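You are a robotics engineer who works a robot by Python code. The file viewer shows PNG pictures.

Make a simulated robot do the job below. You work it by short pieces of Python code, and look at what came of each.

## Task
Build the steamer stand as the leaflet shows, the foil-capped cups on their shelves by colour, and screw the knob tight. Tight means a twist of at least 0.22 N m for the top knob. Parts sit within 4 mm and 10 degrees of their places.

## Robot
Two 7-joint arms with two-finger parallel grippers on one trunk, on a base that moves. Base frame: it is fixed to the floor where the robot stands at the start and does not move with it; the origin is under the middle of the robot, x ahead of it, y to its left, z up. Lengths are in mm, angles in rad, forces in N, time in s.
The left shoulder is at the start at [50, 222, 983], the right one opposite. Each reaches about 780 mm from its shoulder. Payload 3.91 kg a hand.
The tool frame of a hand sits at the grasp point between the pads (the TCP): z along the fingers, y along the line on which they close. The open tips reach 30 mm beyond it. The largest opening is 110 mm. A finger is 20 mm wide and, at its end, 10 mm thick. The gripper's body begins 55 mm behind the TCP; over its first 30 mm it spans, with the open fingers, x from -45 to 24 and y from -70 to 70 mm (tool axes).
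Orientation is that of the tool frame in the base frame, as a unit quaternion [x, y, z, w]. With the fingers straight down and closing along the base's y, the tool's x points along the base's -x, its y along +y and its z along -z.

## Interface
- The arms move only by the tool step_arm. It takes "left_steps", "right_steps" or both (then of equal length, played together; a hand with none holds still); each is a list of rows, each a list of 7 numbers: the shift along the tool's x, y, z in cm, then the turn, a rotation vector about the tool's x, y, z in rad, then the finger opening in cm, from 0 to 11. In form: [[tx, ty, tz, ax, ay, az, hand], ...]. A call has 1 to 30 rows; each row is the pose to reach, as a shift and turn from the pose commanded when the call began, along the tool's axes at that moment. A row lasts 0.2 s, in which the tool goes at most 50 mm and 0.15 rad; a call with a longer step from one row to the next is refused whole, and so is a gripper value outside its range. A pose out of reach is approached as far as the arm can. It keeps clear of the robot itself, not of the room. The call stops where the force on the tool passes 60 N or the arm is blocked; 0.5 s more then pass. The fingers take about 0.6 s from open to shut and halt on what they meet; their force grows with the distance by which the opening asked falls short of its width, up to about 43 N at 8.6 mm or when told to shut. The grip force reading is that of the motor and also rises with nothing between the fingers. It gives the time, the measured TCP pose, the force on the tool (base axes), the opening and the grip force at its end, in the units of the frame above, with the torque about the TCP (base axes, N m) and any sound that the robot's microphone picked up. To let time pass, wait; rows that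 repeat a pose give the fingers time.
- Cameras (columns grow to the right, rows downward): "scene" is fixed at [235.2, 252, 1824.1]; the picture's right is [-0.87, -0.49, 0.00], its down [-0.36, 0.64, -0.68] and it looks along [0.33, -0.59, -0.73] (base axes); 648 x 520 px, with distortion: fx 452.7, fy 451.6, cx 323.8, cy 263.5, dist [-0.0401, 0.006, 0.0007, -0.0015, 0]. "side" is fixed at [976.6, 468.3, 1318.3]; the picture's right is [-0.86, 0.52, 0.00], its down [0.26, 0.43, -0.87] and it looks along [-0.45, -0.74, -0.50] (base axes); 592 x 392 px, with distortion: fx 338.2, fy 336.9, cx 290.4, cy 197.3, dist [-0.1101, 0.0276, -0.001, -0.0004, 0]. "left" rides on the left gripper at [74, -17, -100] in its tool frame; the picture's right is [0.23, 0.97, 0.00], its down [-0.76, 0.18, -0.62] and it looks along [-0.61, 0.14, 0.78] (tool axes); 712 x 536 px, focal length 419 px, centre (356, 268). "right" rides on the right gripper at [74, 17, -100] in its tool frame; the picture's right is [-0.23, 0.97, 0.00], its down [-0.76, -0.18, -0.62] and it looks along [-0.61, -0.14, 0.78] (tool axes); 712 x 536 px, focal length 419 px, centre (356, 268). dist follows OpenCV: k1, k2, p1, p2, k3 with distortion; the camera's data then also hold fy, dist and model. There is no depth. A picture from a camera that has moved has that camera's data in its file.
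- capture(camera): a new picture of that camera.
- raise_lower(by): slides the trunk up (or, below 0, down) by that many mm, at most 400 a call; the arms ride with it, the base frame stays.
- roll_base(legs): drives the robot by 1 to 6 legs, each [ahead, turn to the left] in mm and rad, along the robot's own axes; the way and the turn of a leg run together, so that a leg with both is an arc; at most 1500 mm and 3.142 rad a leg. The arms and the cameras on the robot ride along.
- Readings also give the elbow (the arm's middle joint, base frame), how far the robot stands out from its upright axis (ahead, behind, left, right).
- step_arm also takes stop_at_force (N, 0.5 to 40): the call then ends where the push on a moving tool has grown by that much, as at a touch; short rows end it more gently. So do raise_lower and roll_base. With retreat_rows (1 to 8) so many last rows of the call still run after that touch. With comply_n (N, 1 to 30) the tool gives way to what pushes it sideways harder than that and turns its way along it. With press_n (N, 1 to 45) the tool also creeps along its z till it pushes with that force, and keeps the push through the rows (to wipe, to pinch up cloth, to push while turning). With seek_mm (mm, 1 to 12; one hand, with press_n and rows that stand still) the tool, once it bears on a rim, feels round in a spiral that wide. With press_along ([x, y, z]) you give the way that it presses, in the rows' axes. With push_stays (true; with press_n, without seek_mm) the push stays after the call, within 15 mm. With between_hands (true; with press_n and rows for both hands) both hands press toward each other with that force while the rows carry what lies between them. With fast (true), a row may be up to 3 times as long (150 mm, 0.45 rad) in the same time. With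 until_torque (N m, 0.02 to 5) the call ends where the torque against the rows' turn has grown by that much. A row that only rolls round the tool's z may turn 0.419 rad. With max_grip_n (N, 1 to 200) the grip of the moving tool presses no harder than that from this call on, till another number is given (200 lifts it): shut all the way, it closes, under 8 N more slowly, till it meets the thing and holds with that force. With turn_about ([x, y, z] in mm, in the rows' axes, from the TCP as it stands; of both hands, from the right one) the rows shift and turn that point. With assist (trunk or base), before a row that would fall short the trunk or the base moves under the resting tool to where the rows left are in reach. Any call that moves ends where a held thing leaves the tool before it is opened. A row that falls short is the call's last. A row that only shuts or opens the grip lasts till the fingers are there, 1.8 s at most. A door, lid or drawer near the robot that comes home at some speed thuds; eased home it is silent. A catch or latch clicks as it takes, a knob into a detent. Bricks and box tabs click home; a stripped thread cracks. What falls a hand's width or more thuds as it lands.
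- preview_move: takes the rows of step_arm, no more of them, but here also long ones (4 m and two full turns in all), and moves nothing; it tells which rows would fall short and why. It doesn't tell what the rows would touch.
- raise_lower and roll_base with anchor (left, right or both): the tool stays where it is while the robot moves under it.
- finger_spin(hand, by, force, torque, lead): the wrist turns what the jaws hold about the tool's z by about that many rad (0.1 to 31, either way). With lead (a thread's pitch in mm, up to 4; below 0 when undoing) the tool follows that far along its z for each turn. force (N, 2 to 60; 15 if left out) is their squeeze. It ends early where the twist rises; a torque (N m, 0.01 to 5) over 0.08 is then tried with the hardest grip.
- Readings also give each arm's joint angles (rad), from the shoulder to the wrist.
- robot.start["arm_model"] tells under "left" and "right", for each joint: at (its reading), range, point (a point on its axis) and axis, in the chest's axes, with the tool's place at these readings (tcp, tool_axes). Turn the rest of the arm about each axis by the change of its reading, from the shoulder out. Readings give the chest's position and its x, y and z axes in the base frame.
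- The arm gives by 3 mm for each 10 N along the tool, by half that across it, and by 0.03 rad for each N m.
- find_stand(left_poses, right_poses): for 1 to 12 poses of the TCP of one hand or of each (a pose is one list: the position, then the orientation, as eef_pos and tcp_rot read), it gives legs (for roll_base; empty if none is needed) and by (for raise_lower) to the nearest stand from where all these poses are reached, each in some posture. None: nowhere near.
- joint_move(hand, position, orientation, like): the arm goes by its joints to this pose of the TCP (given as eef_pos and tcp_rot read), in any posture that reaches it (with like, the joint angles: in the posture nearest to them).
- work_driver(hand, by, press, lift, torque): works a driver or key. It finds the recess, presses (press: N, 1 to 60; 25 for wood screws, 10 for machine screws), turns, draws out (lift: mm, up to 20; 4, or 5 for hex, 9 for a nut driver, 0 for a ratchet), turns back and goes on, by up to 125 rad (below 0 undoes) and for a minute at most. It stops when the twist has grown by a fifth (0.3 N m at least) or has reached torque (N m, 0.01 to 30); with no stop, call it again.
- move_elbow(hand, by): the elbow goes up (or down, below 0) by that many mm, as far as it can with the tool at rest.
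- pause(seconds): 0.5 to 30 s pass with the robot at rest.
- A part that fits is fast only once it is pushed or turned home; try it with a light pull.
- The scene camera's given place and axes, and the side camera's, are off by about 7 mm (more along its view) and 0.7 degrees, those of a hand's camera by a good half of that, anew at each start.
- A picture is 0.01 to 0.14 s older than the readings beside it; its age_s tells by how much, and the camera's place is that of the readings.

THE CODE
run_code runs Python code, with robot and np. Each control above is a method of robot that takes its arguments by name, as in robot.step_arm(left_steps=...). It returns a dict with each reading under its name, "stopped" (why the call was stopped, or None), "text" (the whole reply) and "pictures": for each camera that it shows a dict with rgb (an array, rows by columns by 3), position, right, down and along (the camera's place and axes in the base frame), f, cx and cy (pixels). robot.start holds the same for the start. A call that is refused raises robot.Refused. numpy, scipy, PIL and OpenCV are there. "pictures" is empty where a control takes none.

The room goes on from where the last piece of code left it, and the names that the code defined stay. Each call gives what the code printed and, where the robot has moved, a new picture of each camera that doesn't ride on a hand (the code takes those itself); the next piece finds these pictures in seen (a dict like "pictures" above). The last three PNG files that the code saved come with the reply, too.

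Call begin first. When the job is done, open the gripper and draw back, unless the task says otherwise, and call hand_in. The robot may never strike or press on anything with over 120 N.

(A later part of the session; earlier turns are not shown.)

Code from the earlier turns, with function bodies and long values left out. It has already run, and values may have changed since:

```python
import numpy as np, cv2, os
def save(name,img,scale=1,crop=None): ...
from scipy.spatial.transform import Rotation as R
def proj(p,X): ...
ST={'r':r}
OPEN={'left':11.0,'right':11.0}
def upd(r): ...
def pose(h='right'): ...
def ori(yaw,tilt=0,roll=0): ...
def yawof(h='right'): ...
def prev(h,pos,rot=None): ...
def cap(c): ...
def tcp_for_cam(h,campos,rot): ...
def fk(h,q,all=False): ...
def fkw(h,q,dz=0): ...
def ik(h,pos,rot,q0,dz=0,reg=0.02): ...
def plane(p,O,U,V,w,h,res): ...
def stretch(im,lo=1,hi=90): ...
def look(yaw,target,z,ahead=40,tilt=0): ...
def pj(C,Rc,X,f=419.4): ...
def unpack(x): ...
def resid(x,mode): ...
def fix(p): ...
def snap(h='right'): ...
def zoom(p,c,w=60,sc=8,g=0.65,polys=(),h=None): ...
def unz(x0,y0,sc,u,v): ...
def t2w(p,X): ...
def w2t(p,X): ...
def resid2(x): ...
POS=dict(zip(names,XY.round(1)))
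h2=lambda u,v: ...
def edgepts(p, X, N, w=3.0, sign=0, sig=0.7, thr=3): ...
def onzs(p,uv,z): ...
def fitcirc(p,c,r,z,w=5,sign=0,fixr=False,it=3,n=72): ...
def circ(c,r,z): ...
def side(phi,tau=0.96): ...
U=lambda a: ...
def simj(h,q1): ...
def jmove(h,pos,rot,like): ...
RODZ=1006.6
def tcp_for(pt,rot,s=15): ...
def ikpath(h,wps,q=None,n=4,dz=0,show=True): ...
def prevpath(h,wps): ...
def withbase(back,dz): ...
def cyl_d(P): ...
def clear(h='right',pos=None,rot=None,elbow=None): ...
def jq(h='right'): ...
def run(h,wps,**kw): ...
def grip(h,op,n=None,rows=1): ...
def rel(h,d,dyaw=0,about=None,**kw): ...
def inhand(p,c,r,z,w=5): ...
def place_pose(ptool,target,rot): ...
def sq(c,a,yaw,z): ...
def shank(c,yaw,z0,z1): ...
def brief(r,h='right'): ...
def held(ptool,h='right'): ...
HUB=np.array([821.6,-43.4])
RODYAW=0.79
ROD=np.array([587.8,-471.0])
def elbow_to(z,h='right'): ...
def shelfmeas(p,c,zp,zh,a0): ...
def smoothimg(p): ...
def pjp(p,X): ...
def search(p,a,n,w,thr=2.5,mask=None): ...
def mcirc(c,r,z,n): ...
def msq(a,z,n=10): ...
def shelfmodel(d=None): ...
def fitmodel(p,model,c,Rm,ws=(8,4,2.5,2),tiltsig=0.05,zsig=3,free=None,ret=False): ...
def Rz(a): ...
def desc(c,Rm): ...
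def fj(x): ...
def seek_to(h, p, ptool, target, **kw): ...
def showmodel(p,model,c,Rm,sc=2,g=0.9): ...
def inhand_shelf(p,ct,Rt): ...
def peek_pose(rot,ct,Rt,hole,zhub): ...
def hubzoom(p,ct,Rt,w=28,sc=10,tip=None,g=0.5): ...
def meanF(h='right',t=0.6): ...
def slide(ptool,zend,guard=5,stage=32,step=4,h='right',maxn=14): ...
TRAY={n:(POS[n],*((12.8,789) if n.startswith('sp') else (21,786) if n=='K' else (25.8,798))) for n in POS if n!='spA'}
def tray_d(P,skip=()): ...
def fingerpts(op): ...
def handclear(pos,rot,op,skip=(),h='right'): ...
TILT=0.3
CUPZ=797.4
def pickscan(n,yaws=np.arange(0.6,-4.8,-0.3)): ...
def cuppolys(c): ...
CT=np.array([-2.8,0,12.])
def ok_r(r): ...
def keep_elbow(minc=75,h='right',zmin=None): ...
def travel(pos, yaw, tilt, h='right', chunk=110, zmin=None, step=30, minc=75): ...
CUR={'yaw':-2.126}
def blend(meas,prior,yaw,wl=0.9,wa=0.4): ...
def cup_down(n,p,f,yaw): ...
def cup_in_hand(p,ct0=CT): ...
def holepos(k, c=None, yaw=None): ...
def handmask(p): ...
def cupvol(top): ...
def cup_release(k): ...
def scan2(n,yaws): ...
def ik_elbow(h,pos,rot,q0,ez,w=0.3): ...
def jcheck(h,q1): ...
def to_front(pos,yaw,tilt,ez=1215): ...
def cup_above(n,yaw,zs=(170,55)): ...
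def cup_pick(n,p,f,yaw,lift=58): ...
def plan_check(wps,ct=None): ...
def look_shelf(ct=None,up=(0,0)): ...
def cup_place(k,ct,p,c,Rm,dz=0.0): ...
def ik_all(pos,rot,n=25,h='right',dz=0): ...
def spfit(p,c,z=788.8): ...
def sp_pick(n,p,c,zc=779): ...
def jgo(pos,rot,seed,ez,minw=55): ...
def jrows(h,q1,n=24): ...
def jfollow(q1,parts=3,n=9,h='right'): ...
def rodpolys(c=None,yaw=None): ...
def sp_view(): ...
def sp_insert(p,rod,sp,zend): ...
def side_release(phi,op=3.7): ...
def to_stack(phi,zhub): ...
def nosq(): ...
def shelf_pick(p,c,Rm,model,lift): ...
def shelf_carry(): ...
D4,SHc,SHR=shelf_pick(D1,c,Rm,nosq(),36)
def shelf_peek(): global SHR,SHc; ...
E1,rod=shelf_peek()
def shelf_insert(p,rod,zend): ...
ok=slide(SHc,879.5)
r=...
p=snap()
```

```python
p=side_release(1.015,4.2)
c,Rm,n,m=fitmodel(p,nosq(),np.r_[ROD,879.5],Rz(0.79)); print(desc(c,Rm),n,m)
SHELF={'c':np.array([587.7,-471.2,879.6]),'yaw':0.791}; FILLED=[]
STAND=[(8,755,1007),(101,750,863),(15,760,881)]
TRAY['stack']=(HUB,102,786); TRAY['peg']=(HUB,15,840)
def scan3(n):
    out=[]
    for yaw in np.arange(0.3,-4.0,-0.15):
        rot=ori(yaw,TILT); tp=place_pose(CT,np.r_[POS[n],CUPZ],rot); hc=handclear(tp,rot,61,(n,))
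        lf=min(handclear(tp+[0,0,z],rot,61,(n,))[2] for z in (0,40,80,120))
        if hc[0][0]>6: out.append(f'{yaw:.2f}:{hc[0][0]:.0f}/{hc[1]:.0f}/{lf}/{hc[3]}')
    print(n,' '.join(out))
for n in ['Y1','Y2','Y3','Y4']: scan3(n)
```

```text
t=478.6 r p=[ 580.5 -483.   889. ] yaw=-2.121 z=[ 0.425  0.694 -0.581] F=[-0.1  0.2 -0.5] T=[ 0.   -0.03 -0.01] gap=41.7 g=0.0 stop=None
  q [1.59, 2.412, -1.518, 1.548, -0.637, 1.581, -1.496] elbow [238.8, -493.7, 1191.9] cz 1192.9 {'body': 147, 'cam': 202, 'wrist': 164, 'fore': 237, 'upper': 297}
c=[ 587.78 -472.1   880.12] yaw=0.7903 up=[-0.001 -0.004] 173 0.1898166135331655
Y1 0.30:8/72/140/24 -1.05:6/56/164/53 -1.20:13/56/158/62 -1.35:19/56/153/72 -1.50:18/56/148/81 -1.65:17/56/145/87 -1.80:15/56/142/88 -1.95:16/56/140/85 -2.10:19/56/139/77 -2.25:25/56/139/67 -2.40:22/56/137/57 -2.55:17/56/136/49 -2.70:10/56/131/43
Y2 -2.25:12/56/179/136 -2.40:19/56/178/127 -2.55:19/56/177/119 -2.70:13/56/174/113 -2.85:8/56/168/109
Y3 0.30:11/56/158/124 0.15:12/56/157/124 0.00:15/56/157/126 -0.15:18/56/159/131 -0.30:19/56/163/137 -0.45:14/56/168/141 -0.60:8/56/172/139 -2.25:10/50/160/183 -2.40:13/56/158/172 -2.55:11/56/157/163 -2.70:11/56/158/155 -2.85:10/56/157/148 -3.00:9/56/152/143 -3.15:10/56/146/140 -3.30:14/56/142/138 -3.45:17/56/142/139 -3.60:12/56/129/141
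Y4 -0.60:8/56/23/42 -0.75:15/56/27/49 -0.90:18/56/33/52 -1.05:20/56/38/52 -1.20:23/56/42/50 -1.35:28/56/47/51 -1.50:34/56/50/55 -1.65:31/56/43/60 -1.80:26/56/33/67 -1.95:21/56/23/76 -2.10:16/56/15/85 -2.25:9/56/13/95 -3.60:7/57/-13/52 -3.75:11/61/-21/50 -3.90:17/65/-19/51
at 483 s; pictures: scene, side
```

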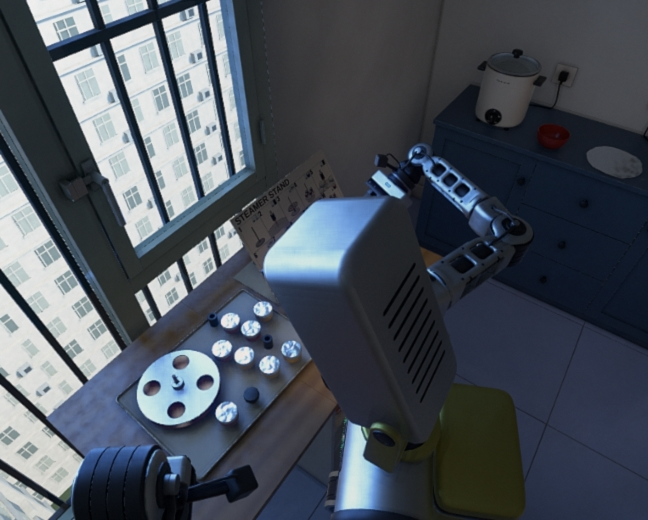

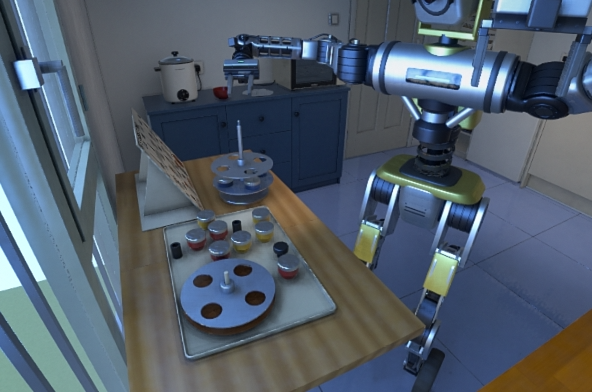

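```python
def check_ct(ct):
    assert abs(ct[0]+2.5)<4.5 and abs(ct[1])<1.5 and abs(ct[2]-12)<3, ct
def fetch(n,yaw,zs=(120,55)):
    OPEN['right']=6.2
    p,f=cup_above(n,yaw,zs=zs)
    im0=zoom(p,(356,180),356,1,h=180,g=0.8,polys=[(circ(f[0],25.4,CUPZ),(255,0,0))])
    save('a.png',im0)
    assert np.linalg.norm(f[0]-POS[n])<4.5 and abs(f[1]-25.3)<0.8 and f[2]>35
    p,ct=cup_pick(n,p,f,yaw,lift=70)
    im1=zoom(p,(356,180),356,1,h=180,g=0.8,polys=[(circ(t2w(p,ct),25.4,t2w(p,ct)[2]),(255,0,0))])
    save('a.png',np.hstack([im0,im1])); check_ct(ct)
    return ct
HY={0:-1.5,1:-0.5,2:-4.4,3:-2.95}
def route(k,ct):
    yw=HY[k]; tp=place_pose(ct,holepos(k)+[0,0,26.4],ori(yw,TILT)); z=tp[2]+70
    W={0:[([640,-310,z],-1.7)],
       3:[([690,-330,z],-2.4),([690,-400,z],-2.7)],
       2:[([690,-330,z],-2.4),([695,-400,z],-2.7),([685,-480,z],-3.2),([660,-555,z],-3.9)],
       1:[([640,-310,z],-1.5),([590,-390,z],-1.5),([542,-420,z-3],-1.15)]}[k]
    return W+[(np.r_[tp[:2],z-3],yw)],tp
def deliver(k,ct,up=(0,0)):
    W,tp=route(k,ct); p0=pose()[0]
    W=[(np.r_[p0[:2]+np.clip(np.array(W[0][0][:2])-p0[:2],-15,15),W[0][0][2]],CUR['yaw'])]+W
    plan_check(W,ct)
    assert 'every row' in LASTPREV[0]
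    for pos,yw in W: travel(pos,yw,TILT,chunk=80,step=20,minc=70)
    travel(tp+[0,0,48],HY[k],TILT,step=15,minc=55)
    p,c,Rm=look_shelf(ct,up); save('b.png',showmodel(p,shelfmodel(),c,Rm))
    return p,c,Rm
LASTPREV=['']
def prevpath(h,wps):
    p00,r00=pose(h); p0,r0=p00,r00; rows=[]
    for p1,r1 in wps:
        n=max(1,int(np.ceil(max(np.linalg.norm(np.array(p1)-p0)/120,(r0.inv()*r1).magnitude()/0.5))))
        for t in np.linspace(0,1,n+1)[1:]:
            pp=p0+(np.array(p1)-p0)*t; rr=r0*R.from_rotvec((r0.inv()*r1).as_rotvec()*t)
            rows.append([*map(float,r00.inv().apply(pp-p00)/10),*map(float,(r00.inv()*rr).as_rotvec()),OPEN[h]])
        p0,r0=np.array(p1,float),r1
    LASTPREV[0]=robot.preview_move(**{h+'_steps':rows})['text']; print(len(rows),LASTPREV[0])
assert run('right',[([680,-340,1090],side(1.15)),([720,-240,1060],side(1.1,0.7))])
CUR['yaw']=-2.04
travel([680,-250,990],-2.25,TILT)
ct=fetch('Y1',-2.25)
p,c,Rm=deliver(0,ct)
```

```text
t=485.2 r p=[ 678.7 -341.6 1091.2] yaw=-1.995 z=[ 0.34   0.748 -0.571] F=[-0.4  0.5 -0.1] T=[-0.02  0.01  0.04] gap=50.1 g=0.0 stop=None
  q [1.559, 2.087, -1.541, 1.918, -0.698, 1.091, -1.182] elbow [329.5, -515.3, 1194.8] cz 1190.3 {'body': 108, 'cam': 172, 'wrist': 110, 'fore': 144, 'upper': 249}
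t=486.6 r p=[ 719.9 -239.9 1058.6] yaw=-2.043 z=[ 0.296  0.573 -0.764] F=[ 0.1 -0.2  0.1] T=[ 0.04 -0.04  0.02] gap=50.1 g=0.0 stop=None
  q [1.335, 1.766, -1.325, 2.072, -1.18, 0.937, -0.553] elbow [427.1, -510.5, 1204.0] cz 1190.3 {'body': 185, 'cam': 232, 'wrist': 178, 'fore': 155, 'upper': 194}
t=490.9 r p=[ 681.  -251.1  988.8] yaw=-2.251 z=[-0.189 -0.228 -0.955] F=[-0.5  0.8 -0.6] T=[0.   0.01 0.  ] gap=50.1 g=0.0 stop=None
  q [1.326, 1.267, -1.361, 1.957, -1.599, 1.873, 0.15] elbow [549.4, -445.1, 1170.0] cz 1192.8 {'body': 200, 'cam': 282, 'wrist': 230, 'fore': 119, 'upper': 109}
  clear [(139, 67), (154, 81), (170, 81), (187, 90), (209, 121)]
t=492.3 r p=[ 630.1 -260.1  929.3] yaw=-2.251 z=[-0.189 -0.228 -0.955] F=[ 0.7 -0.2  0.7] T=[ 0.02  0.   -0.01] gap=62.1 g=0.1 stop=None
  q [1.176, 1.367, -1.435, 2.131, -1.7, 1.691, 0.236] elbow [526.4, -463.5, 1161.8] cz 1192.8 {'body': 147, 'cam': 221, 'wrist': 180, 'fore': 107, 'upper': 105}
t=493.6 r p=[ 632.8 -259.   861.1] yaw=-2.248 z=[-0.184 -0.23  -0.956] F=[ 0.   0.3 -0.2] T=[ 0.03 -0.01  0.  ] gap=62.1 g=0.1 stop=None
  q [1.044, 1.292, -1.508, 2.025, -1.838, 1.534, 0.23] elbow [536.5, -452.2, 1144.9] cz 1192.8 {'body': 93, 'cam': 188, 'wrist': 133, 'fore': 85, 'upper': 87}
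  seen (array([ 625.676, -266.798]), np.float64(24.99440335097677), 55) [ 627.4 -265.5]
t=496.7 r p=[ 631.3 -261.7  806.4] yaw=-2.248 z=[-0.184 -0.23  -0.956] F=[1.  0.  0.4] T=[-0.05  0.02 -0.01] gap=62.1 g=0.0 stop=None
  q [0.946, 1.222, -1.555, 1.915, -1.923, 1.41, 0.227] elbow [542.9, -442.6, 1123.8] cz 1192.8 {'body': 65, 'cam': 159, 'wrist': 104, 'fore': 64, 'upper': 67}
  cup in tool [-2.025 -0.635 10.513] (array([ 627.283, -265.555]), np.float64(24.56888995408254), 60)
t=498.1 r p=[ 631.1 -261.6  806.3] yaw=-2.248 z=[-0.183 -0.232 -0.955] F=[ 0.4  1.  -0.4] T=[-0.02 -0.02 -0.03] gap=50.5 g=11.5 stop=None
  held cup [-3.45 -0.07 12.18] 53 0.2
  F [ 0.1  0.5 -0.9]
   [ 640. -277.  969.] -2.25 finger/tray,body/tray,leaf,stand,cup [ 60. 125. 170.  79.  36.]
   [ 640. -310.  969.] -1.7 finger/tray,body/tray,leaf,stand,cup [145. 216. 177.  93.  65.]
   [ 587. -399.  966.] -1.5 finger/tray,body/tray,leaf,stand,cup [154. 217. 177.  45.  30.]
4 every row is in reach
t=504.2 r p=[ 641.3 -274.   968.4] yaw=-2.248 z=[-0.183 -0.232 -0.955] F=[-0.1  0.3 -1.5] T=[ 0.01  0.   -0.06] gap=50.5 g=11.3 stop=None
  q [1.192, 1.412, -1.314, 2.121, -1.637, 1.798, 0.166] elbow [519.8, -471.1, 1170.1] cz 1192.8 {'body': 155, 'cam': 239, 'wrist': 189, 'fore': 119, 'upper': 115}
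t=505.9 r p=[ 639.4 -311.1  969.1] yaw=-1.703 z=[-0.042 -0.291 -0.956] F=[-0.4  0.3 -0.5] T=[ 0.01 -0.04  0.04] gap=50.5 g=11.1 stop=None
  q [1.157, 1.552, -1.314, 2.224, -1.791, 1.728, -0.415] elbow [483.1, -490.7, 1186.2] cz 1192.8 {'body': 133, 'cam': 222, 'wrist': 157, 'fore': 133, 'upper': 146}
t=508.6 r p=[ 586.4 -400.   966.4] yaw=-1.497 z=[ 0.021 -0.292 -0.956] F=[ 0.3 -0.1 -1.3] T=[ 0.01  0.01 -0.01] gap=50.5 g=11.3 stop=None
  q [1.11, 1.997, -1.408, 2.356, -1.859, 1.443, -0.859] elbow [363.0, -507.9, 1239.2] cz 1188.1 {'body': 44, 'cam': 134, 'wrist': 70, 'fore': 135, 'upper': 253}
t=509.8 r p=[ 587.8 -398.3  945.3] yaw=-1.499 z=[ 0.022 -0.293 -0.956] F=[-0.2 -1.1 -0.7] T=[ 0.01 -0.02 -0.02] gap=50.5 g=11.8 stop=None
  q [1.079, 1.962, -1.457, 2.344, -1.915, 1.395, -0.813] elbow [377.7, -516.0, 1232.8] cz 1188.1 {'body': 38, 'cam': 125, 'wrist': 61, 'fore': 119, 'upper': 241}
  shelf c=[ 587.36 -471.37  879.3 ] yaw=0.7902 up=[ 0.002 -0.003] 133 0.19
at 510 s; pictures: scene, side, a.png, b.png
```

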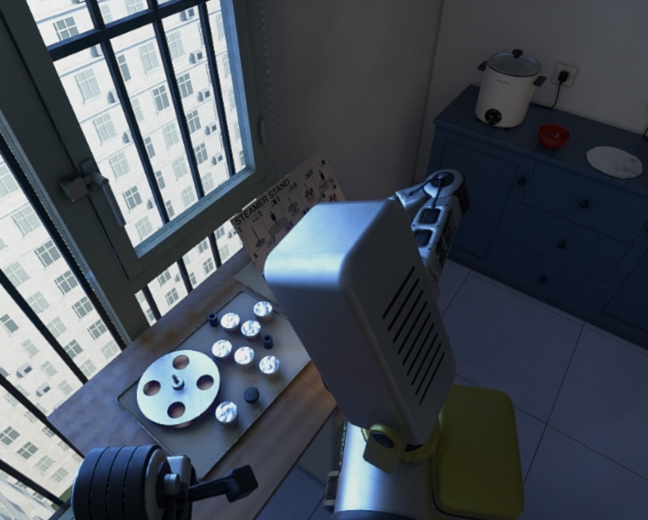

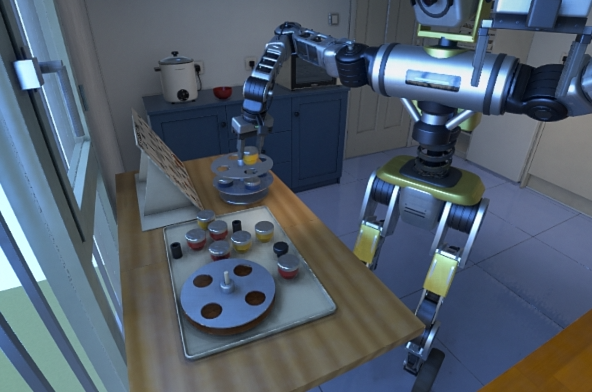

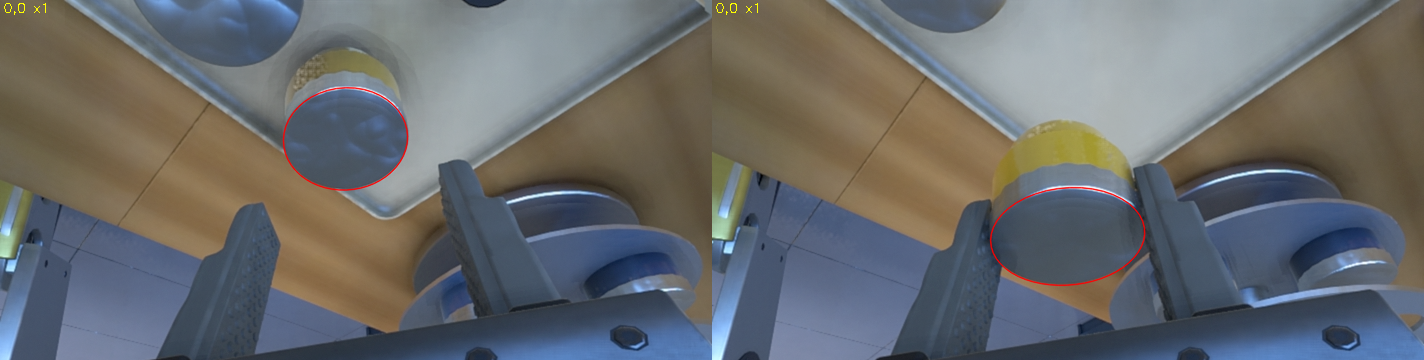

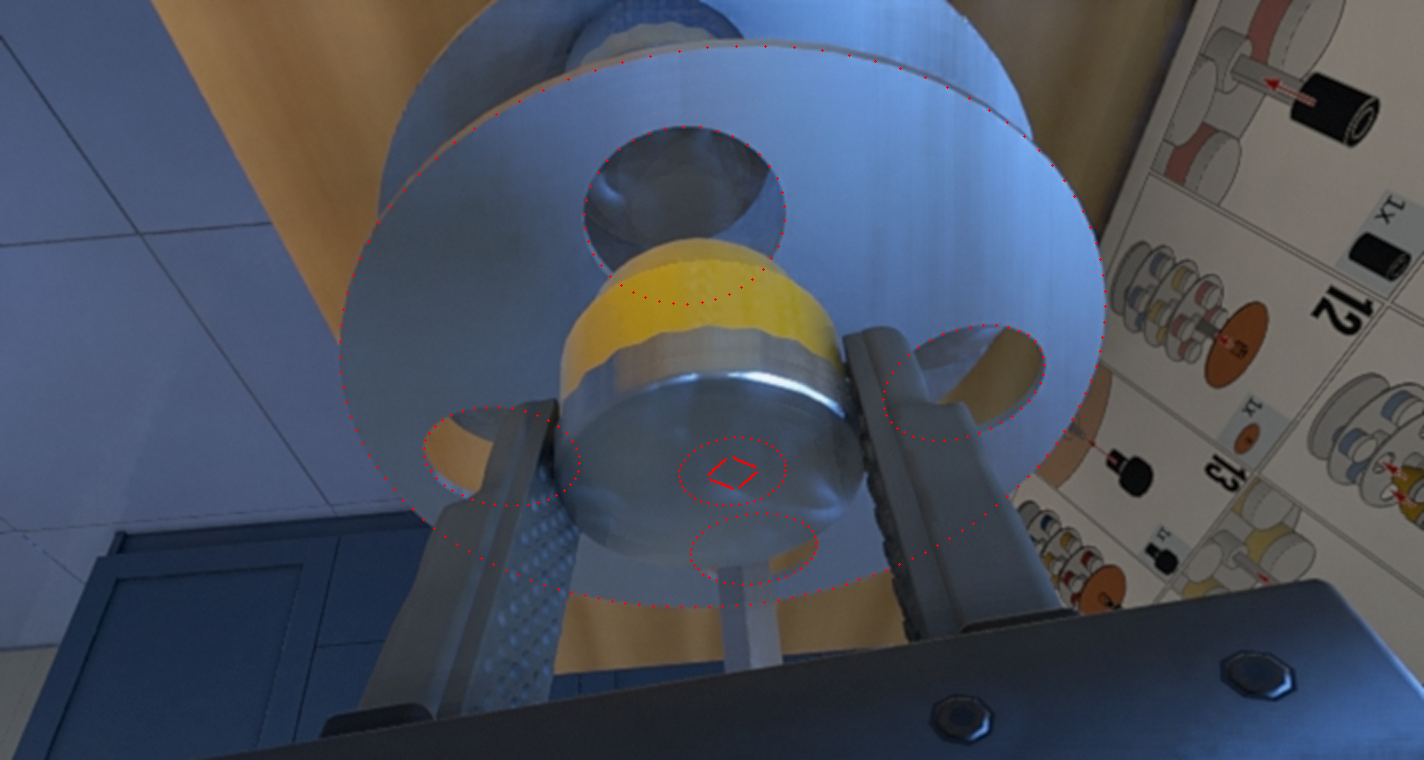

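```python
def settle(k,ct,p,c,Rm,dz=0.0):
    assert np.linalg.norm(c-SHELF['c'])<4
    r,top=cup_place(k,ct,p,c,Rm,dz); assert top[2]-holepos(k)[2]<30.5
    p,c,Rm=cup_release(k); save('c.png',showmodel(p,shelfmodel(),c,Rm,sc=1))
    STAND.append((92,760,SHELF['c'][2]+11))
    M=Rm.as_matrix(); return M[:2,2]
def goback(k,ct):
    W,tp=route(k,ct); OPEN['right']=6.2
    for i,(pos,yw) in enumerate(W[::-1]):
        q=ST['r']['right_joint angles']
        if q[1]>1.72 and q[0]<1.25 and (k!=1 or i>=2): elbow_to(ST['r']['chest position'][2]+5)
        travel(pos,yw,TILT,chunk=90,step=28,minc=70)
up=settle(0,ct,p,c,Rm,-1.2)
goback(0,ct)
ct=fetch('Y2',-2.3)
p,c,Rm=deliver(2,ct,up)
```

```text
to go [ -0.955  -0.477 -49.149]
  stop? False [ 587.7 -407.6  887.8] above plate 26.0 F [ 0.  -0.5 -0.7]
  q [1.002, 1.883, -1.571, 2.285, -2.044, 1.264, -0.733] elbow [397.2, -511.7, 1226.0] cz 1188.1 {'body': 35, 'cam': 106, 'wrist': 45, 'fore': 87, 'upper': 226}
t=516.7 r p=[ 586.3 -401.2  896.8] yaw=-1.500 z=[ 0.023 -0.3   -0.954] F=[ 0.5 -0.5 -0.6] T=[0.01 0.01 0.02] gap=64.4 g=0.0 stop=None
  shelf c=[ 587.43 -470.93  880.33] yaw=0.8042 up=[-0.006  0.057] 135 0.2
  q [1.51, 1.984, -1.728, 2.36, -1.948, 1.592, -0.888] elbow [357.1, -522.0, 1193.6] cz 1193.4 {'body': 43, 'cam': 134, 'wrist': 70, 'fore': 129, 'upper': 232}
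t=521.6 r p=[ 585.8 -399.9  965.8] yaw=-1.507 z=[ 0.016 -0.286 -0.958] F=[0.8 0.1 0.8] T=[ 0.   -0.06  0.01] gap=64.4 g=0.0 stop=None
  q [1.511, 1.986, -1.717, 2.351, -1.923, 1.597, -0.895] elbow [357.1, -522.0, 1193.6] cz 1193.3 {'body': 43, 'cam': 133, 'wrist': 70, 'fore': 129, 'upper': 232}
t=524.3 r p=[ 640.5 -308.4  970.7] yaw=-1.701 z=[-0.037 -0.293 -0.955] F=[-0.6 -0.1 -0.4] T=[-0.02 -0.04 -0.03] gap=61.5 g=0.0 stop=None
  q [1.515, 1.539, -1.672, 2.224, -1.785, 1.726, -0.401] elbow [485.1, -489.1, 1191.7] cz 1193.3 {'body': 136, 'cam': 213, 'wrist': 160, 'fore': 137, 'upper': 150}
  clear [(179, 133), (190, 142), (204, 150), (218, 155), (238, 170)]
t=527.0 r p=[ 651.5 -191.1  931.1] yaw=-2.302 z=[-0.193 -0.218 -0.957] F=[-1.   0.7  0.4] T=[ 0.01 -0.01 -0.03] gap=61.5 g=0.0 stop=None
  q [1.47, 1.119, -1.726, 2.009, -1.602, 1.637, 0.412] elbow [583.8, -413.9, 1171.9] cz 1191.5 {'body': 177, 'cam': 275, 'wrist': 222, 'fore': 124, 'upper': 114}
t=528.4 r p=[ 657.8 -195.   861.7] yaw=-2.298 z=[-0.199 -0.222 -0.954] F=[-0.1 -0.3 -0.8] T=[ 0.04 -0.01 -0.02] gap=61.5 g=0.0 stop=None
  q [1.332, 1.063, -1.78, 1.894, -1.709, 1.499, 0.374] elbow [589.9, -401.3, 1148.1] cz 1191.5 {'body': 146, 'cam': 243, 'wrist': 188, 'fore': 106, 'upper': 96}
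  seen (array([ 650.903, -198.589]), np.float64(24.771122743472997), 59) [ 651.4 -199.1]
t=531.5 r p=[ 655.5 -195.2  809.5] yaw=-2.299 z=[-0.201 -0.224 -0.954] F=[0.  0.  0.6] T=[ 0.02  0.   -0.02] gap=61.5 g=0.0 stop=None
  q [1.222, 0.995, -1.813, 1.787, -1.78, 1.384, 0.365] elbow [597.4, -386.4, 1126.1] cz 1191.5 {'body': 132, 'cam': 225, 'wrist': 171, 'fore': 93, 'upper': 83}
  cup in tool [-3.096 -0.956 14.087] (array([ 649.778, -200.352]), np.float64(24.975072131034025), 60)
t=533.4 r p=[ 654.4 -193.3  808.5] yaw=-2.298 z=[-0.201 -0.218 -0.955] F=[-0.4  0.4  0.1] T=[ 0.02 -0.01  0.  ] gap=50.6 g=11.9 stop=None
  held cup [-0.65  0.32 11.31] 60 0.09
  F [ 0.7  0.5 -2. ]
   [ 670. -209.  969.] -2.3 finger/tray,body/tray,leaf,stand,cup [ 54. 126. 205. 150.  35.]
   [ 690. -330.  969.] -2.4 finger/tray,body/tray,leaf,stand,cup [141. 206. 131.  80.  62.]
   [ 695. -400.  969.] -2.7 finger/tray,body/tray,leaf,stand,cup [142. 216.  93.  55.  26.]
   [ 685. -480.  969.] -3.2 finger/tray,body/tray,leaf,stand,cup [154. 218.  83.  48.  23.]
   [ 660. -555.  969.] -3.9 finger/tray,body/tray,leaf,stand,cup [175. 224.  84.  47.  23.]
   [ 590. -540.  966.] -4.4 finger/tray,body/tray,leaf,stand,cup [229. 274. 125.  40.  20.]
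9 every row is in reach
t=539.8 r p=[ 669.8 -210.3  971.5] yaw=-2.298 z=[-0.2   -0.216 -0.956] F=[ 0.4  0.1 -1.5] T=[-0.02  0.03  0.01] gap=50.6 g=12.0 stop=None
  q [1.506, 1.169, -1.639, 1.972, -1.546, 1.745, 0.318] elbow [576.8, -425.8, 1187.1] cz 1194.2 {'body': 198, 'cam': 287, 'wrist': 237, 'fore': 136, 'upper': 126}
t=542.7 r p=[ 688.5 -328.1  968.5] yaw=-2.405 z=[-0.217 -0.2   -0.955] F=[-0.2 -0.4 -0.8] T=[ 0.04  0.   -0.03] gap=50.6 g=11.8 stop=None
  q [1.477, 1.445, -1.616, 1.864, -1.614, 1.74, 0.038] elbow [509.2, -475.8, 1186.8] cz 1194.2 {'body': 138, 'cam': 211, 'wrist': 163, 'fore': 126, 'upper': 135}
t=544.2 r p=[ 696.  -399.7  967.9] yaw=-2.700 z=[-0.264 -0.132 -0.955] F=[-0.7 -0.3 -1.1] T=[0.   0.01 0.01] gap=50.6 g=11.2 stop=None
  q [1.452, 1.546, -1.593, 1.679, -1.581, 1.73, 0.045] elbow [481.3, -490.1, 1190.4] cz 1194.2 {'body': 97, 'cam': 179, 'wrist': 122, 'fore': 119, 'upper': 150}
t=546.9 r p=[ 685.3 -483.4  969.3] yaw=3.082 z=[-0.3    0.021 -0.954] F=[-0.4  0.7 -0.7] T=[ 0.02  0.04 -0.01] gap=50.6 g=12.2 stop=None
  q [1.417, 1.646, -1.576, 1.421, -1.478, 1.716, 0.182] elbow [455.2, -499.6, 1196.0] cz 1194.2 {'body': 69, 'cam': 159, 'wrist': 95, 'fore': 117, 'upper': 170}
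t=549.0 r p=[ 661.  -553.8  969.6] yaw=2.392 z=[-0.215  0.199 -0.956] F=[ 0.6  0.5 -1.4] T=[0.   0.01 0.  ] gap=50.6 g=11.1 stop=None
  q [1.367, 1.747, -1.587, 1.182, -1.307, 1.642, 0.518] elbow [429.4, -509.2, 1199.9] cz 1194.2 {'body': 80, 'cam': 170, 'wrist': 105, 'fore': 134, 'upper': 189}
t=550.7 r p=[ 589.2 -539.8  966.2] yaw=1.877 z=[-0.084  0.28  -0.956] F=[-0.4 -1.2 -0.4] T=[-0.01 -0.03  0.  ] gap=50.6 g=12.1 stop=None
  q [1.407, 2.068, -1.67, 1.525, -1.216, 1.482, 1.016] elbow [333.1, -516.7, 1212.1] cz 1196.1 {'body': 39, 'cam': 132, 'wrist': 68, 'fore': 133, 'upper': 256}
t=551.9 r p=[ 589.3 -539.8  947.6] yaw=1.881 z=[-0.089  0.28  -0.956] F=[ 0.5 -0.7 -1.6] T=[-0.03  0.01  0.  ] gap=50.6 g=12.0 stop=None
  q [1.405, 2.049, -1.73, 1.511, -1.208, 1.424, 0.997] elbow [338.8, -516.4, 1210.3] cz 1196.1 {'body': 31, 'cam': 123, 'wrist': 58, 'fore': 119, 'upper': 252}
  shelf c=[ 586.37 -472.04  879.96] yaw=0.8039 up=[-0.008  0.063] 122 0.15
at 552 s; pictures: scene, side, c.png, a.png, b.png
```

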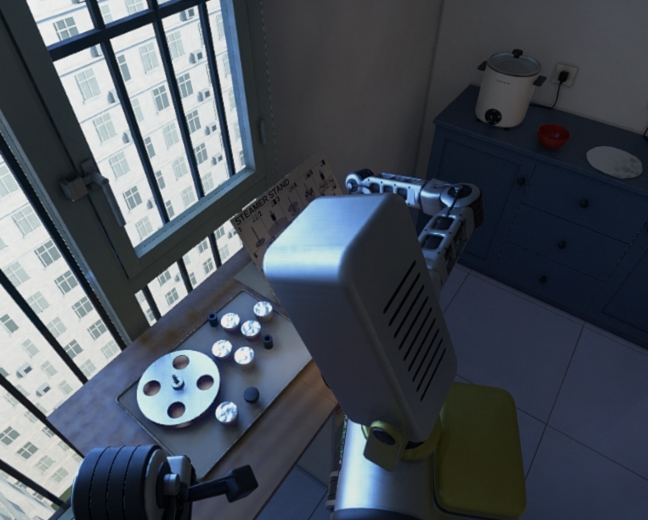

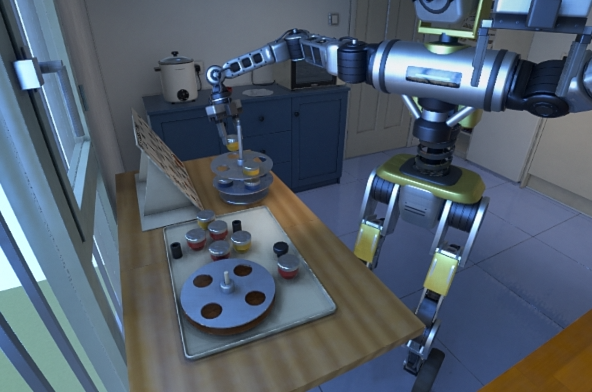

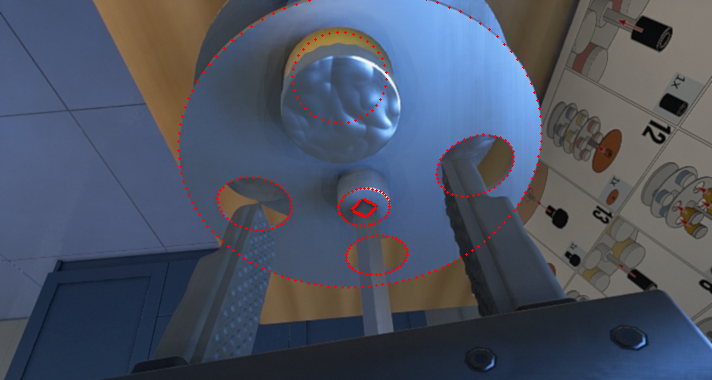

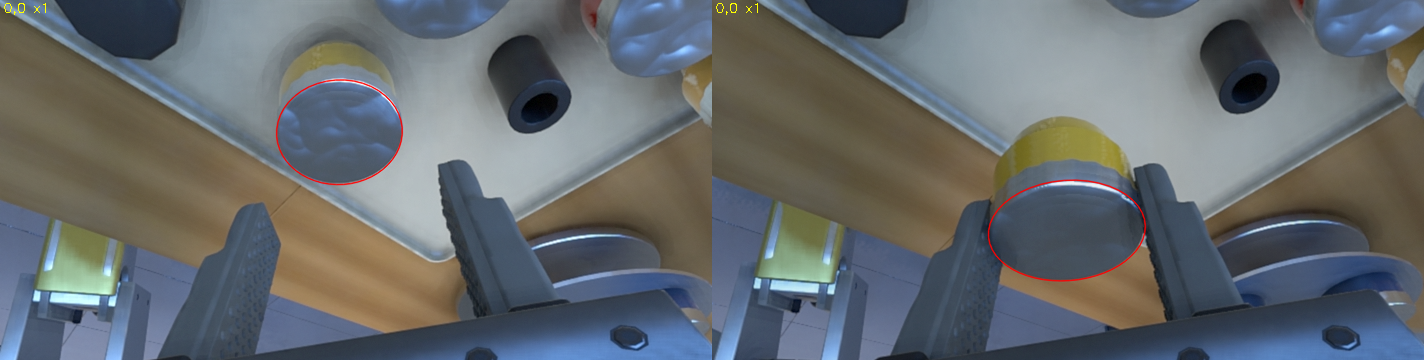

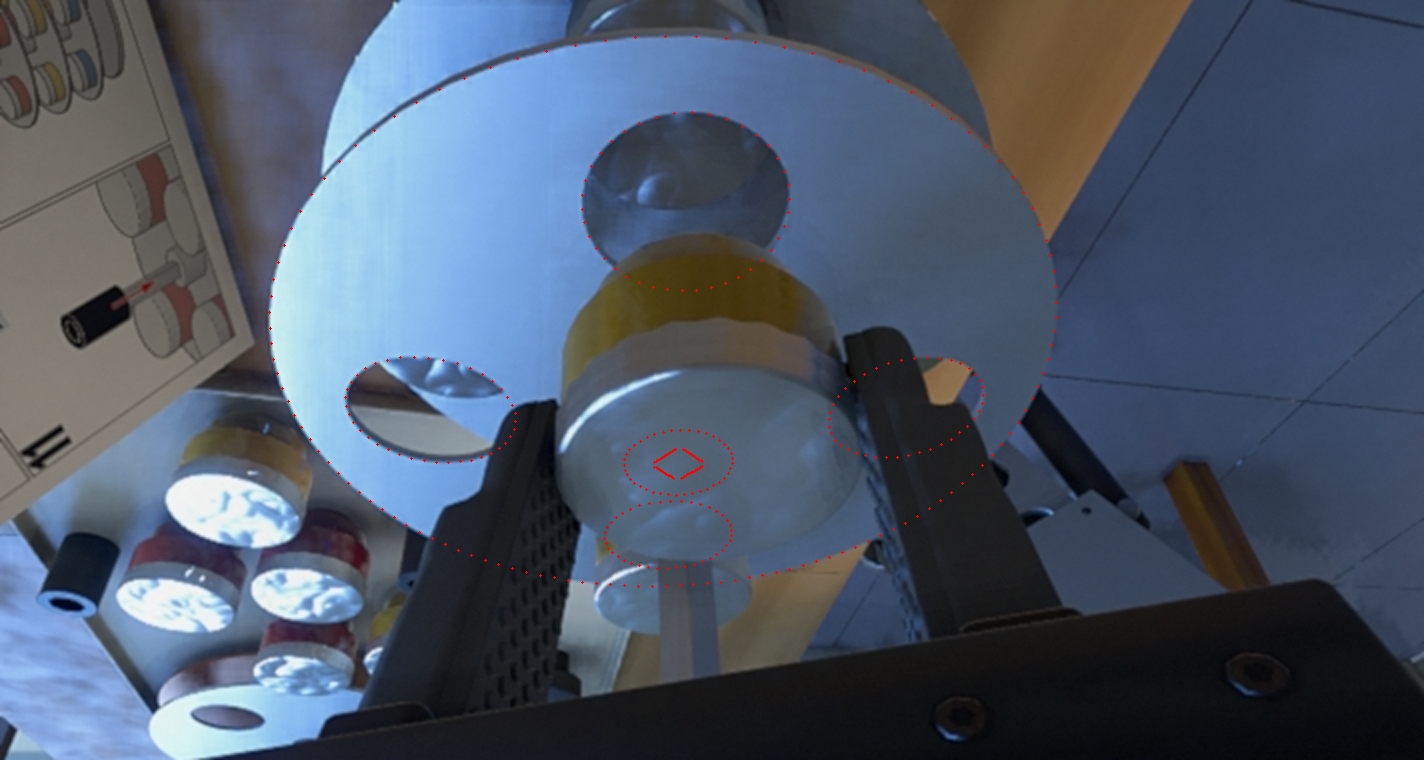

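```python
import io,contextlib
class Quiet:
    def __enter__(s): s.b=io.StringIO(); s.c=contextlib.redirect_stdout(s.b); s.c.__enter__(); return s
    def __exit__(s,t,v,tb):
        s.c.__exit__(t,v,tb); L=s.b.getvalue().split('\n')
        if t is not None: print('\n'.join(L[-40:])); return False
        import re
        mins=[min(eval(m).values()) for m in re.findall(r"\{'body'.*?\}",s.b.getvalue())]
        print('\n'.join(l for l in L if l.strip() and not l.startswith(('t=','  q [','   [','  clear','   > stopped in row'))))
        if mins: print('min clearance',min(mins))
        brief(ST['r']); jq()
with Quiet():
    up=settle(2,ct,p,c,Rm)
    goback(2,ct)
    ct=fetch('Y3',-2.3)
    p,c,Rm=deliver(3,ct,up)
```

```text
to go [  0.624  -1.411 -49.077]
  stop? True [ 588.4 -537.8  888.2] above plate 26.3 F [-0.8 -0.8  0.1]
  shelf c=[ 587.18 -472.76  879.38] yaw=0.7975 up=[-0.001  0.004] 126 0.24
  seen (array([ 722.794, -190.344]), np.float64(25.39176087711284), 53) [ 723.3 -190. ]
  cup in tool [-2.624  1.428 12.011] (array([ 722.86, -190.39]), np.float64(24.78795205795052), 55)
  held cup [-3.06 -0.18 12.08] 55 0.13
  F [ 0.8  0.  -1. ]
5 every row is in reach
  shelf c=[ 587.74 -472.91  879.15] yaw=0.7952 up=[ 0.009 -0.002] 71 0.36
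min clearance 32
t=592.9 r p=[ 658.6 -469.7  946.6] yaw=-2.949 z=[-0.287 -0.056 -0.956] F=[ 0.5  0.  -2. ] T=[0.   0.02 0.  ] gap=50.8 g=12.8 stop=None
  q [1.244, 1.717, -1.513, 1.618, -1.52, 1.597, 0.052] elbow [437.1, -504.7, 1204.5] cz 1194.7 {'body': 35, 'cam': 124, 'wrist': 59, 'fore': 100, 'upper': 187}
at 593 s; pictures: scene, side, c.png, a.png, b.png
```

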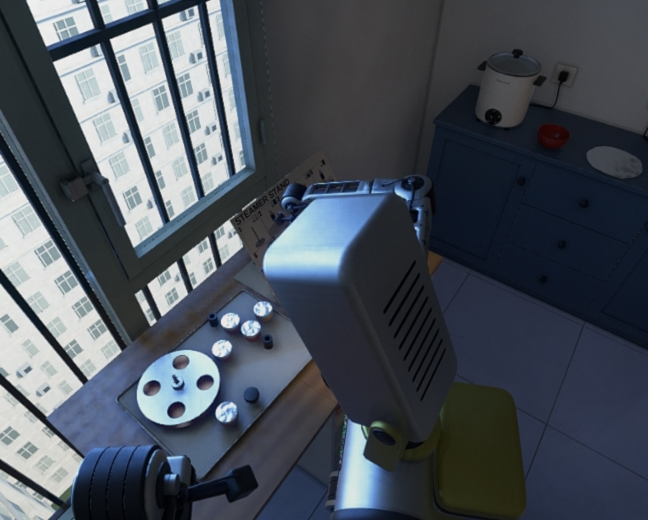

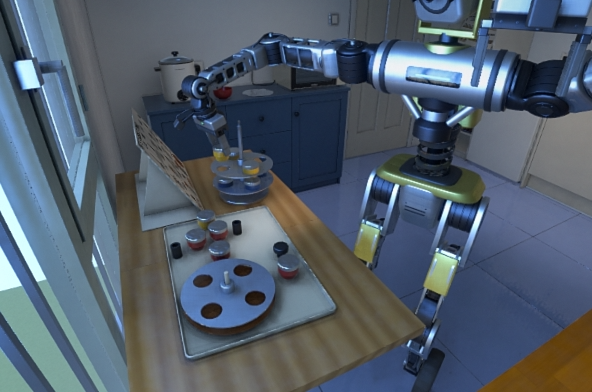

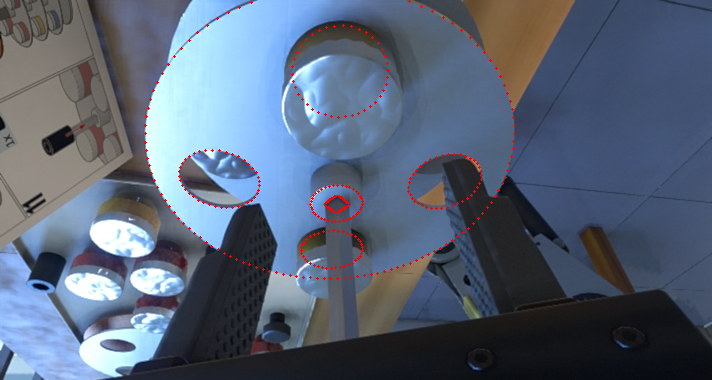

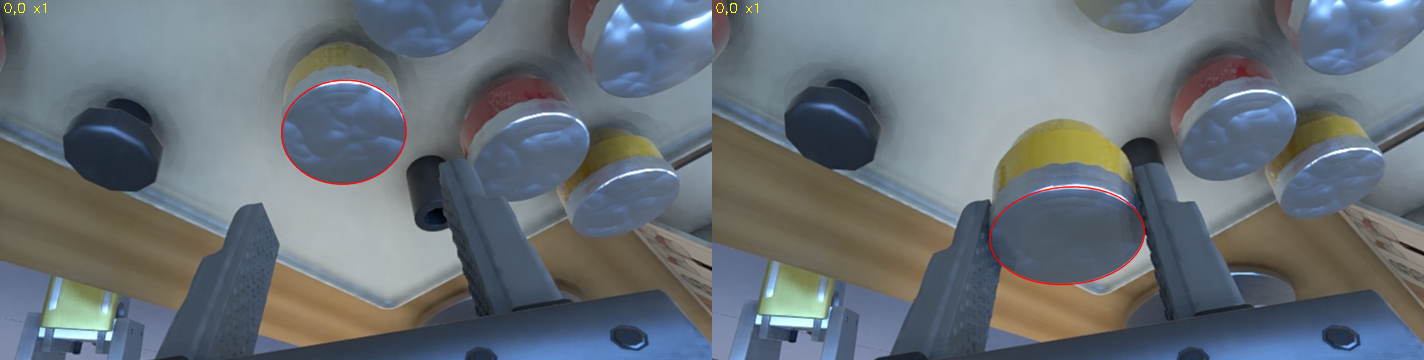

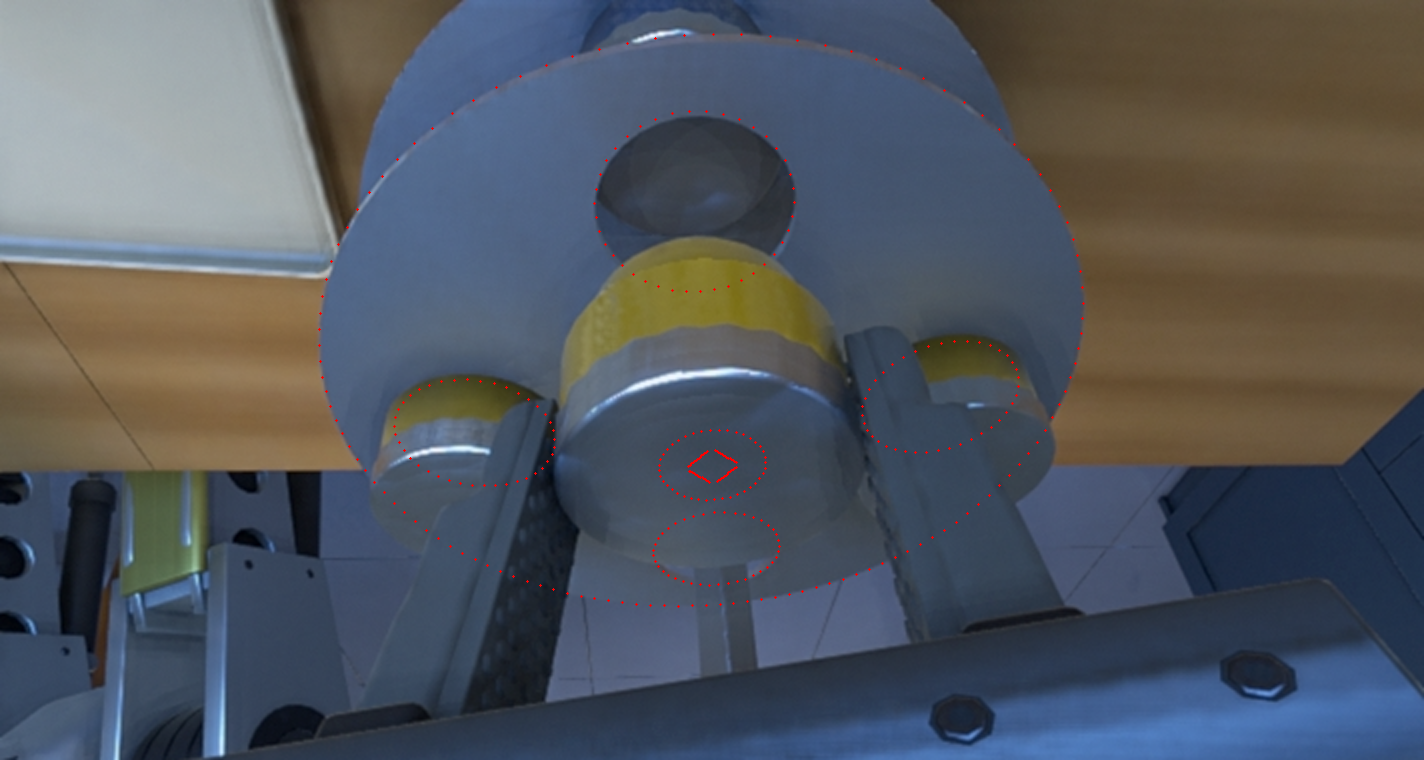

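```python
with Quiet():
    up=settle(3,ct,p,c+[-1.0,0,0.5],Rm,-0.5)
    goback(3,ct)
    travel([745,-300,960],-1.5,TILT)
    ct=fetch('Y4',-1.45)
    p,c,Rm=deliver(1,ct,up)
```

```text
to go [ -0.46   -1.521 -49.903]
  stop? False [ 653.7 -471.   885.1] above plate 23.2 F [ 0.3  0.4 -0.6]
  shelf c=[ 588.4  -471.52  879.83] yaw=0.8014 up=[0.007 0.003] 86 0.33
  seen (array([ 767.51 , -339.008]), np.float64(25.312830627759972), 58) [ 766.7 -337.7]
  cup in tool [-1.711 -0.371 11.094] (array([ 767.8  , -337.636]), np.float64(25.036026169337937), 59)
  held cup [-2.47 -0.05 11.9 ] 47 0.25
  F [ 0.3 -0.1 -0.9]
6 every row is in reach
  shelf c=[ 587.7  -472.88  878.5 ] yaw=0.7959 up=[0.017 0.005] 77 0.11
min clearance 30
t=632.9 r p=[ 515.6 -468.1  947.7] yaw=-0.499 z=[ 0.259 -0.146 -0.955] F=[ 0.9  0.6 -1.8] T=[0.04 0.   0.  ] gap=51.1 g=11.9 stop=None
  q [1.159, 2.512, -1.792, 2.377, -1.95, 0.801, -2.26] elbow [224.7, -470.7, 1284.8] cz 1198.8 {'body': 30, 'cam': 118, 'wrist': 59, 'fore': 121, 'upper': 322}
at 633 s; pictures: scene, side, c.png, a.png, b.png
```

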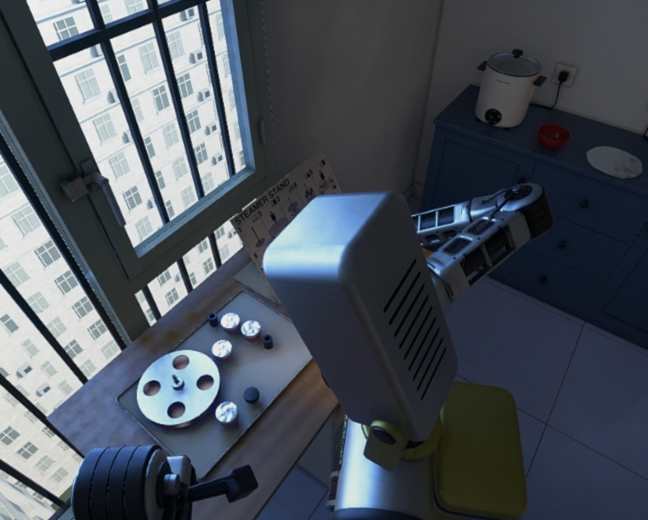

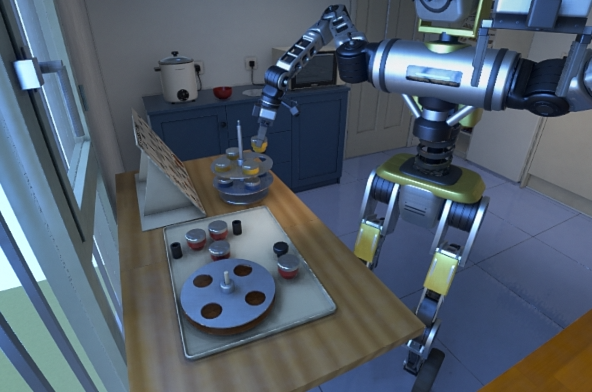

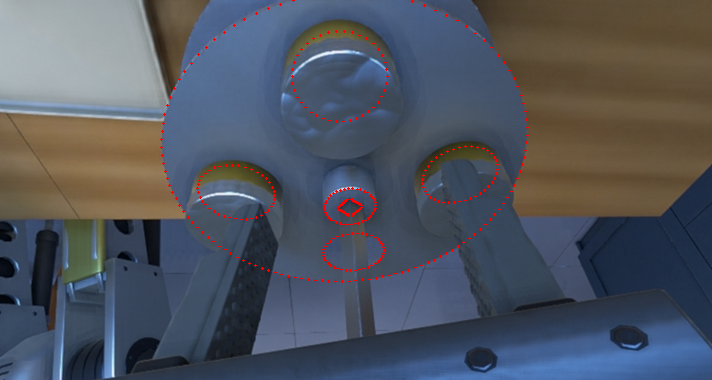

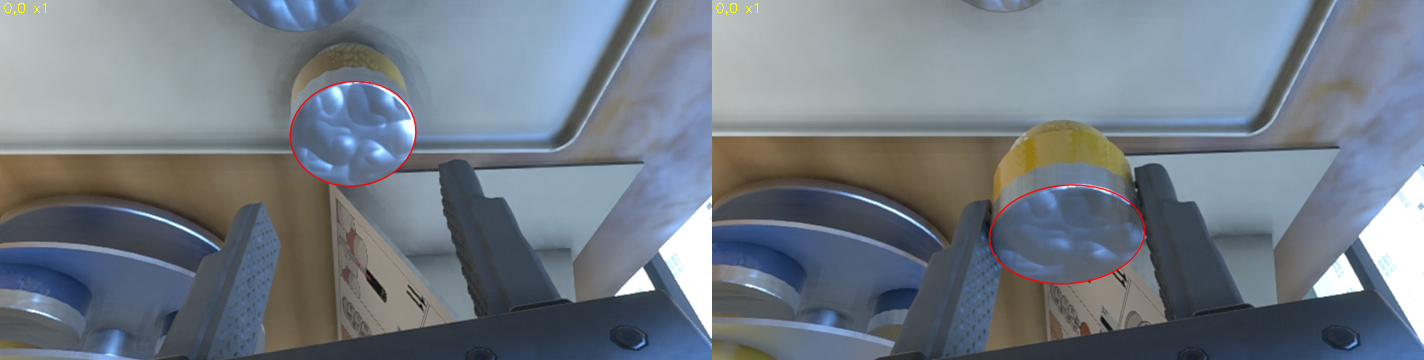

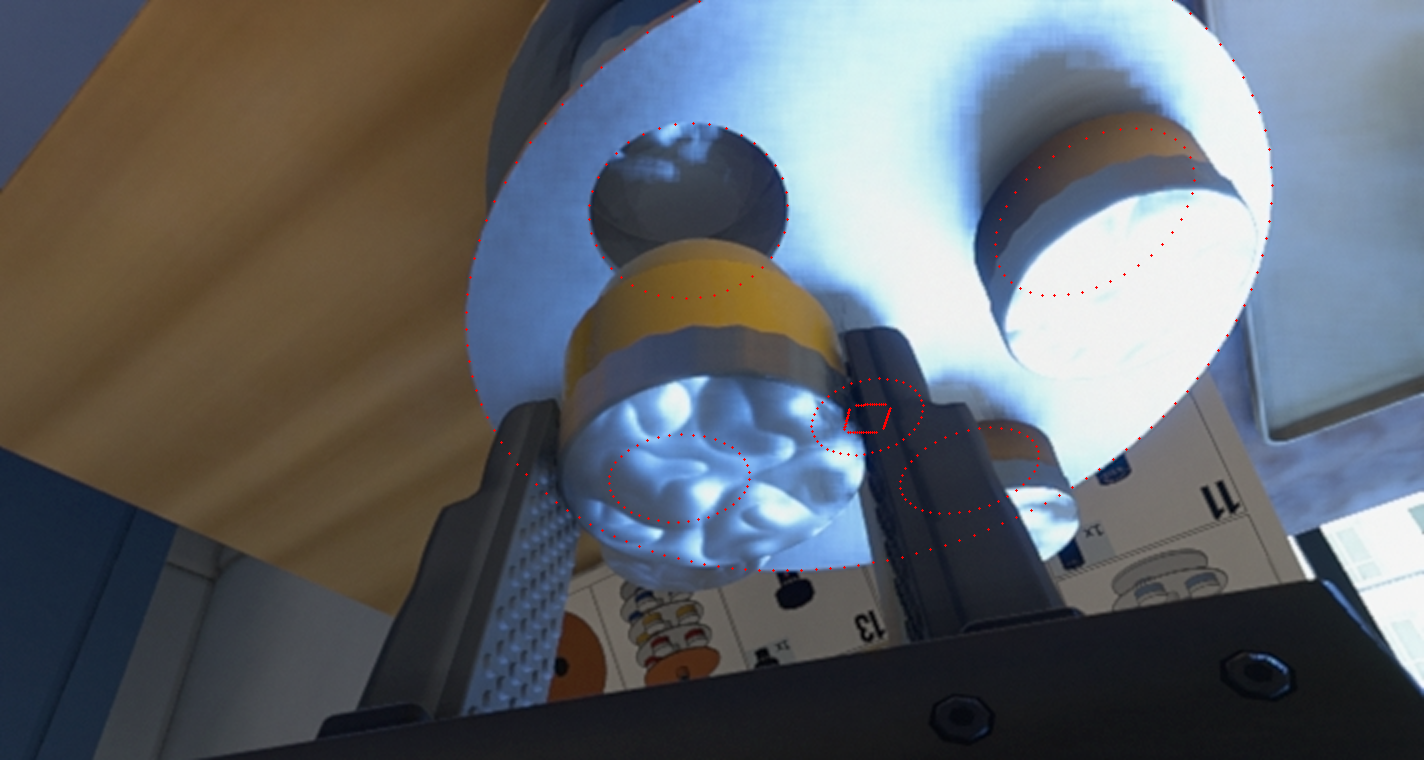

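```python
with Quiet():
    up=settle(1,ct,p,c,Rm)
STAND=[(8,755,1007),(101,750,863),(92,760,890)]
for phi in (-0.6,-0.3,0,0.15,0.3,0.45):
    g=tcp_for(np.r_[POS['spB'],777],side(phi)); print(phi,handclear(g,side(phi),39,('spB',)))
phi=0.15;g=tcp_for(np.r_[POS['spB'],777],side(phi)); ik_all(g,side(phi),14)
```

```text
to go [  1.742  -1.571 -51.051]
  stop? True [ 523.3 -473.3  888.4] above plate 26.5 F [0.4 0.8 0.1]
  shelf c=[ 586.77 -473.22  879.7 ] yaw=0.8760 up=[ 0.004 -0.002] 75 0.18
min clearance 26
t=643.4 r p=[ 516.8 -470.5  966.1] yaw=-0.499 z=[ 0.259 -0.146 -0.955] F=[ 0.5  0.1 -0.4] T=[0.01 0.   0.  ] gap=63.7 g=0.1 stop=None
  q [1.117, 2.541, -1.709, 2.386, -1.855, 0.81, -2.307] elbow [223.9, -465.4, 1296.8] cz 1197.6 {'body': 37, 'cam': 126, 'wrist': 68, 'fore': 133, 'upper': 323}
-0.6 ((2.2, 'R1'), 17.4, 110, 76)
-0.3 ((9.1, 'R1'), 38.7, 106, 60)
0 ((14.1, 'R1'), 63.9, 107, 35)
0.15 ((10.5, 'R1'), 76.6, 106, 15)
0.3 ((7.2, 'R1'), 79.0, 103, -2)
0.45 ((4.1, 'R1'), 76.2, 99, -14)
     [ 0.04  1.3  -1.1   1.96 -0.64 -0.87 -1.07] 0.55 [ 467. -481. 1100.]
     [ 0.28  1.32 -1.38  1.96  2.5   0.91  2.15] 0.36 [ 483. -476. 1109.]
     [-0.16  1.26 -0.86  1.96  2.51  0.83  2.  ] 0.35 [ 449. -483. 1090.]
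     [-0.39 -0.14  0.57  1.96  0.58 -0.7   2.53] 0.26 [ 257. -224.  917.]
     [-0.44 -0.04  0.48  1.96 -2.61  0.64 -0.45] 0.25 [ 252. -256.  921.]
     [2.87 1.92 2.42 1.96 2.52 0.8  1.94] 0.1 [ 437. -484. 1084.]
     [ 2.88  1.92  2.41  1.96 -0.62 -0.8  -1.2 ] 0.09 [ 438. -484. 1084.]
at 643 s; pictures: scene, side, c.png
```

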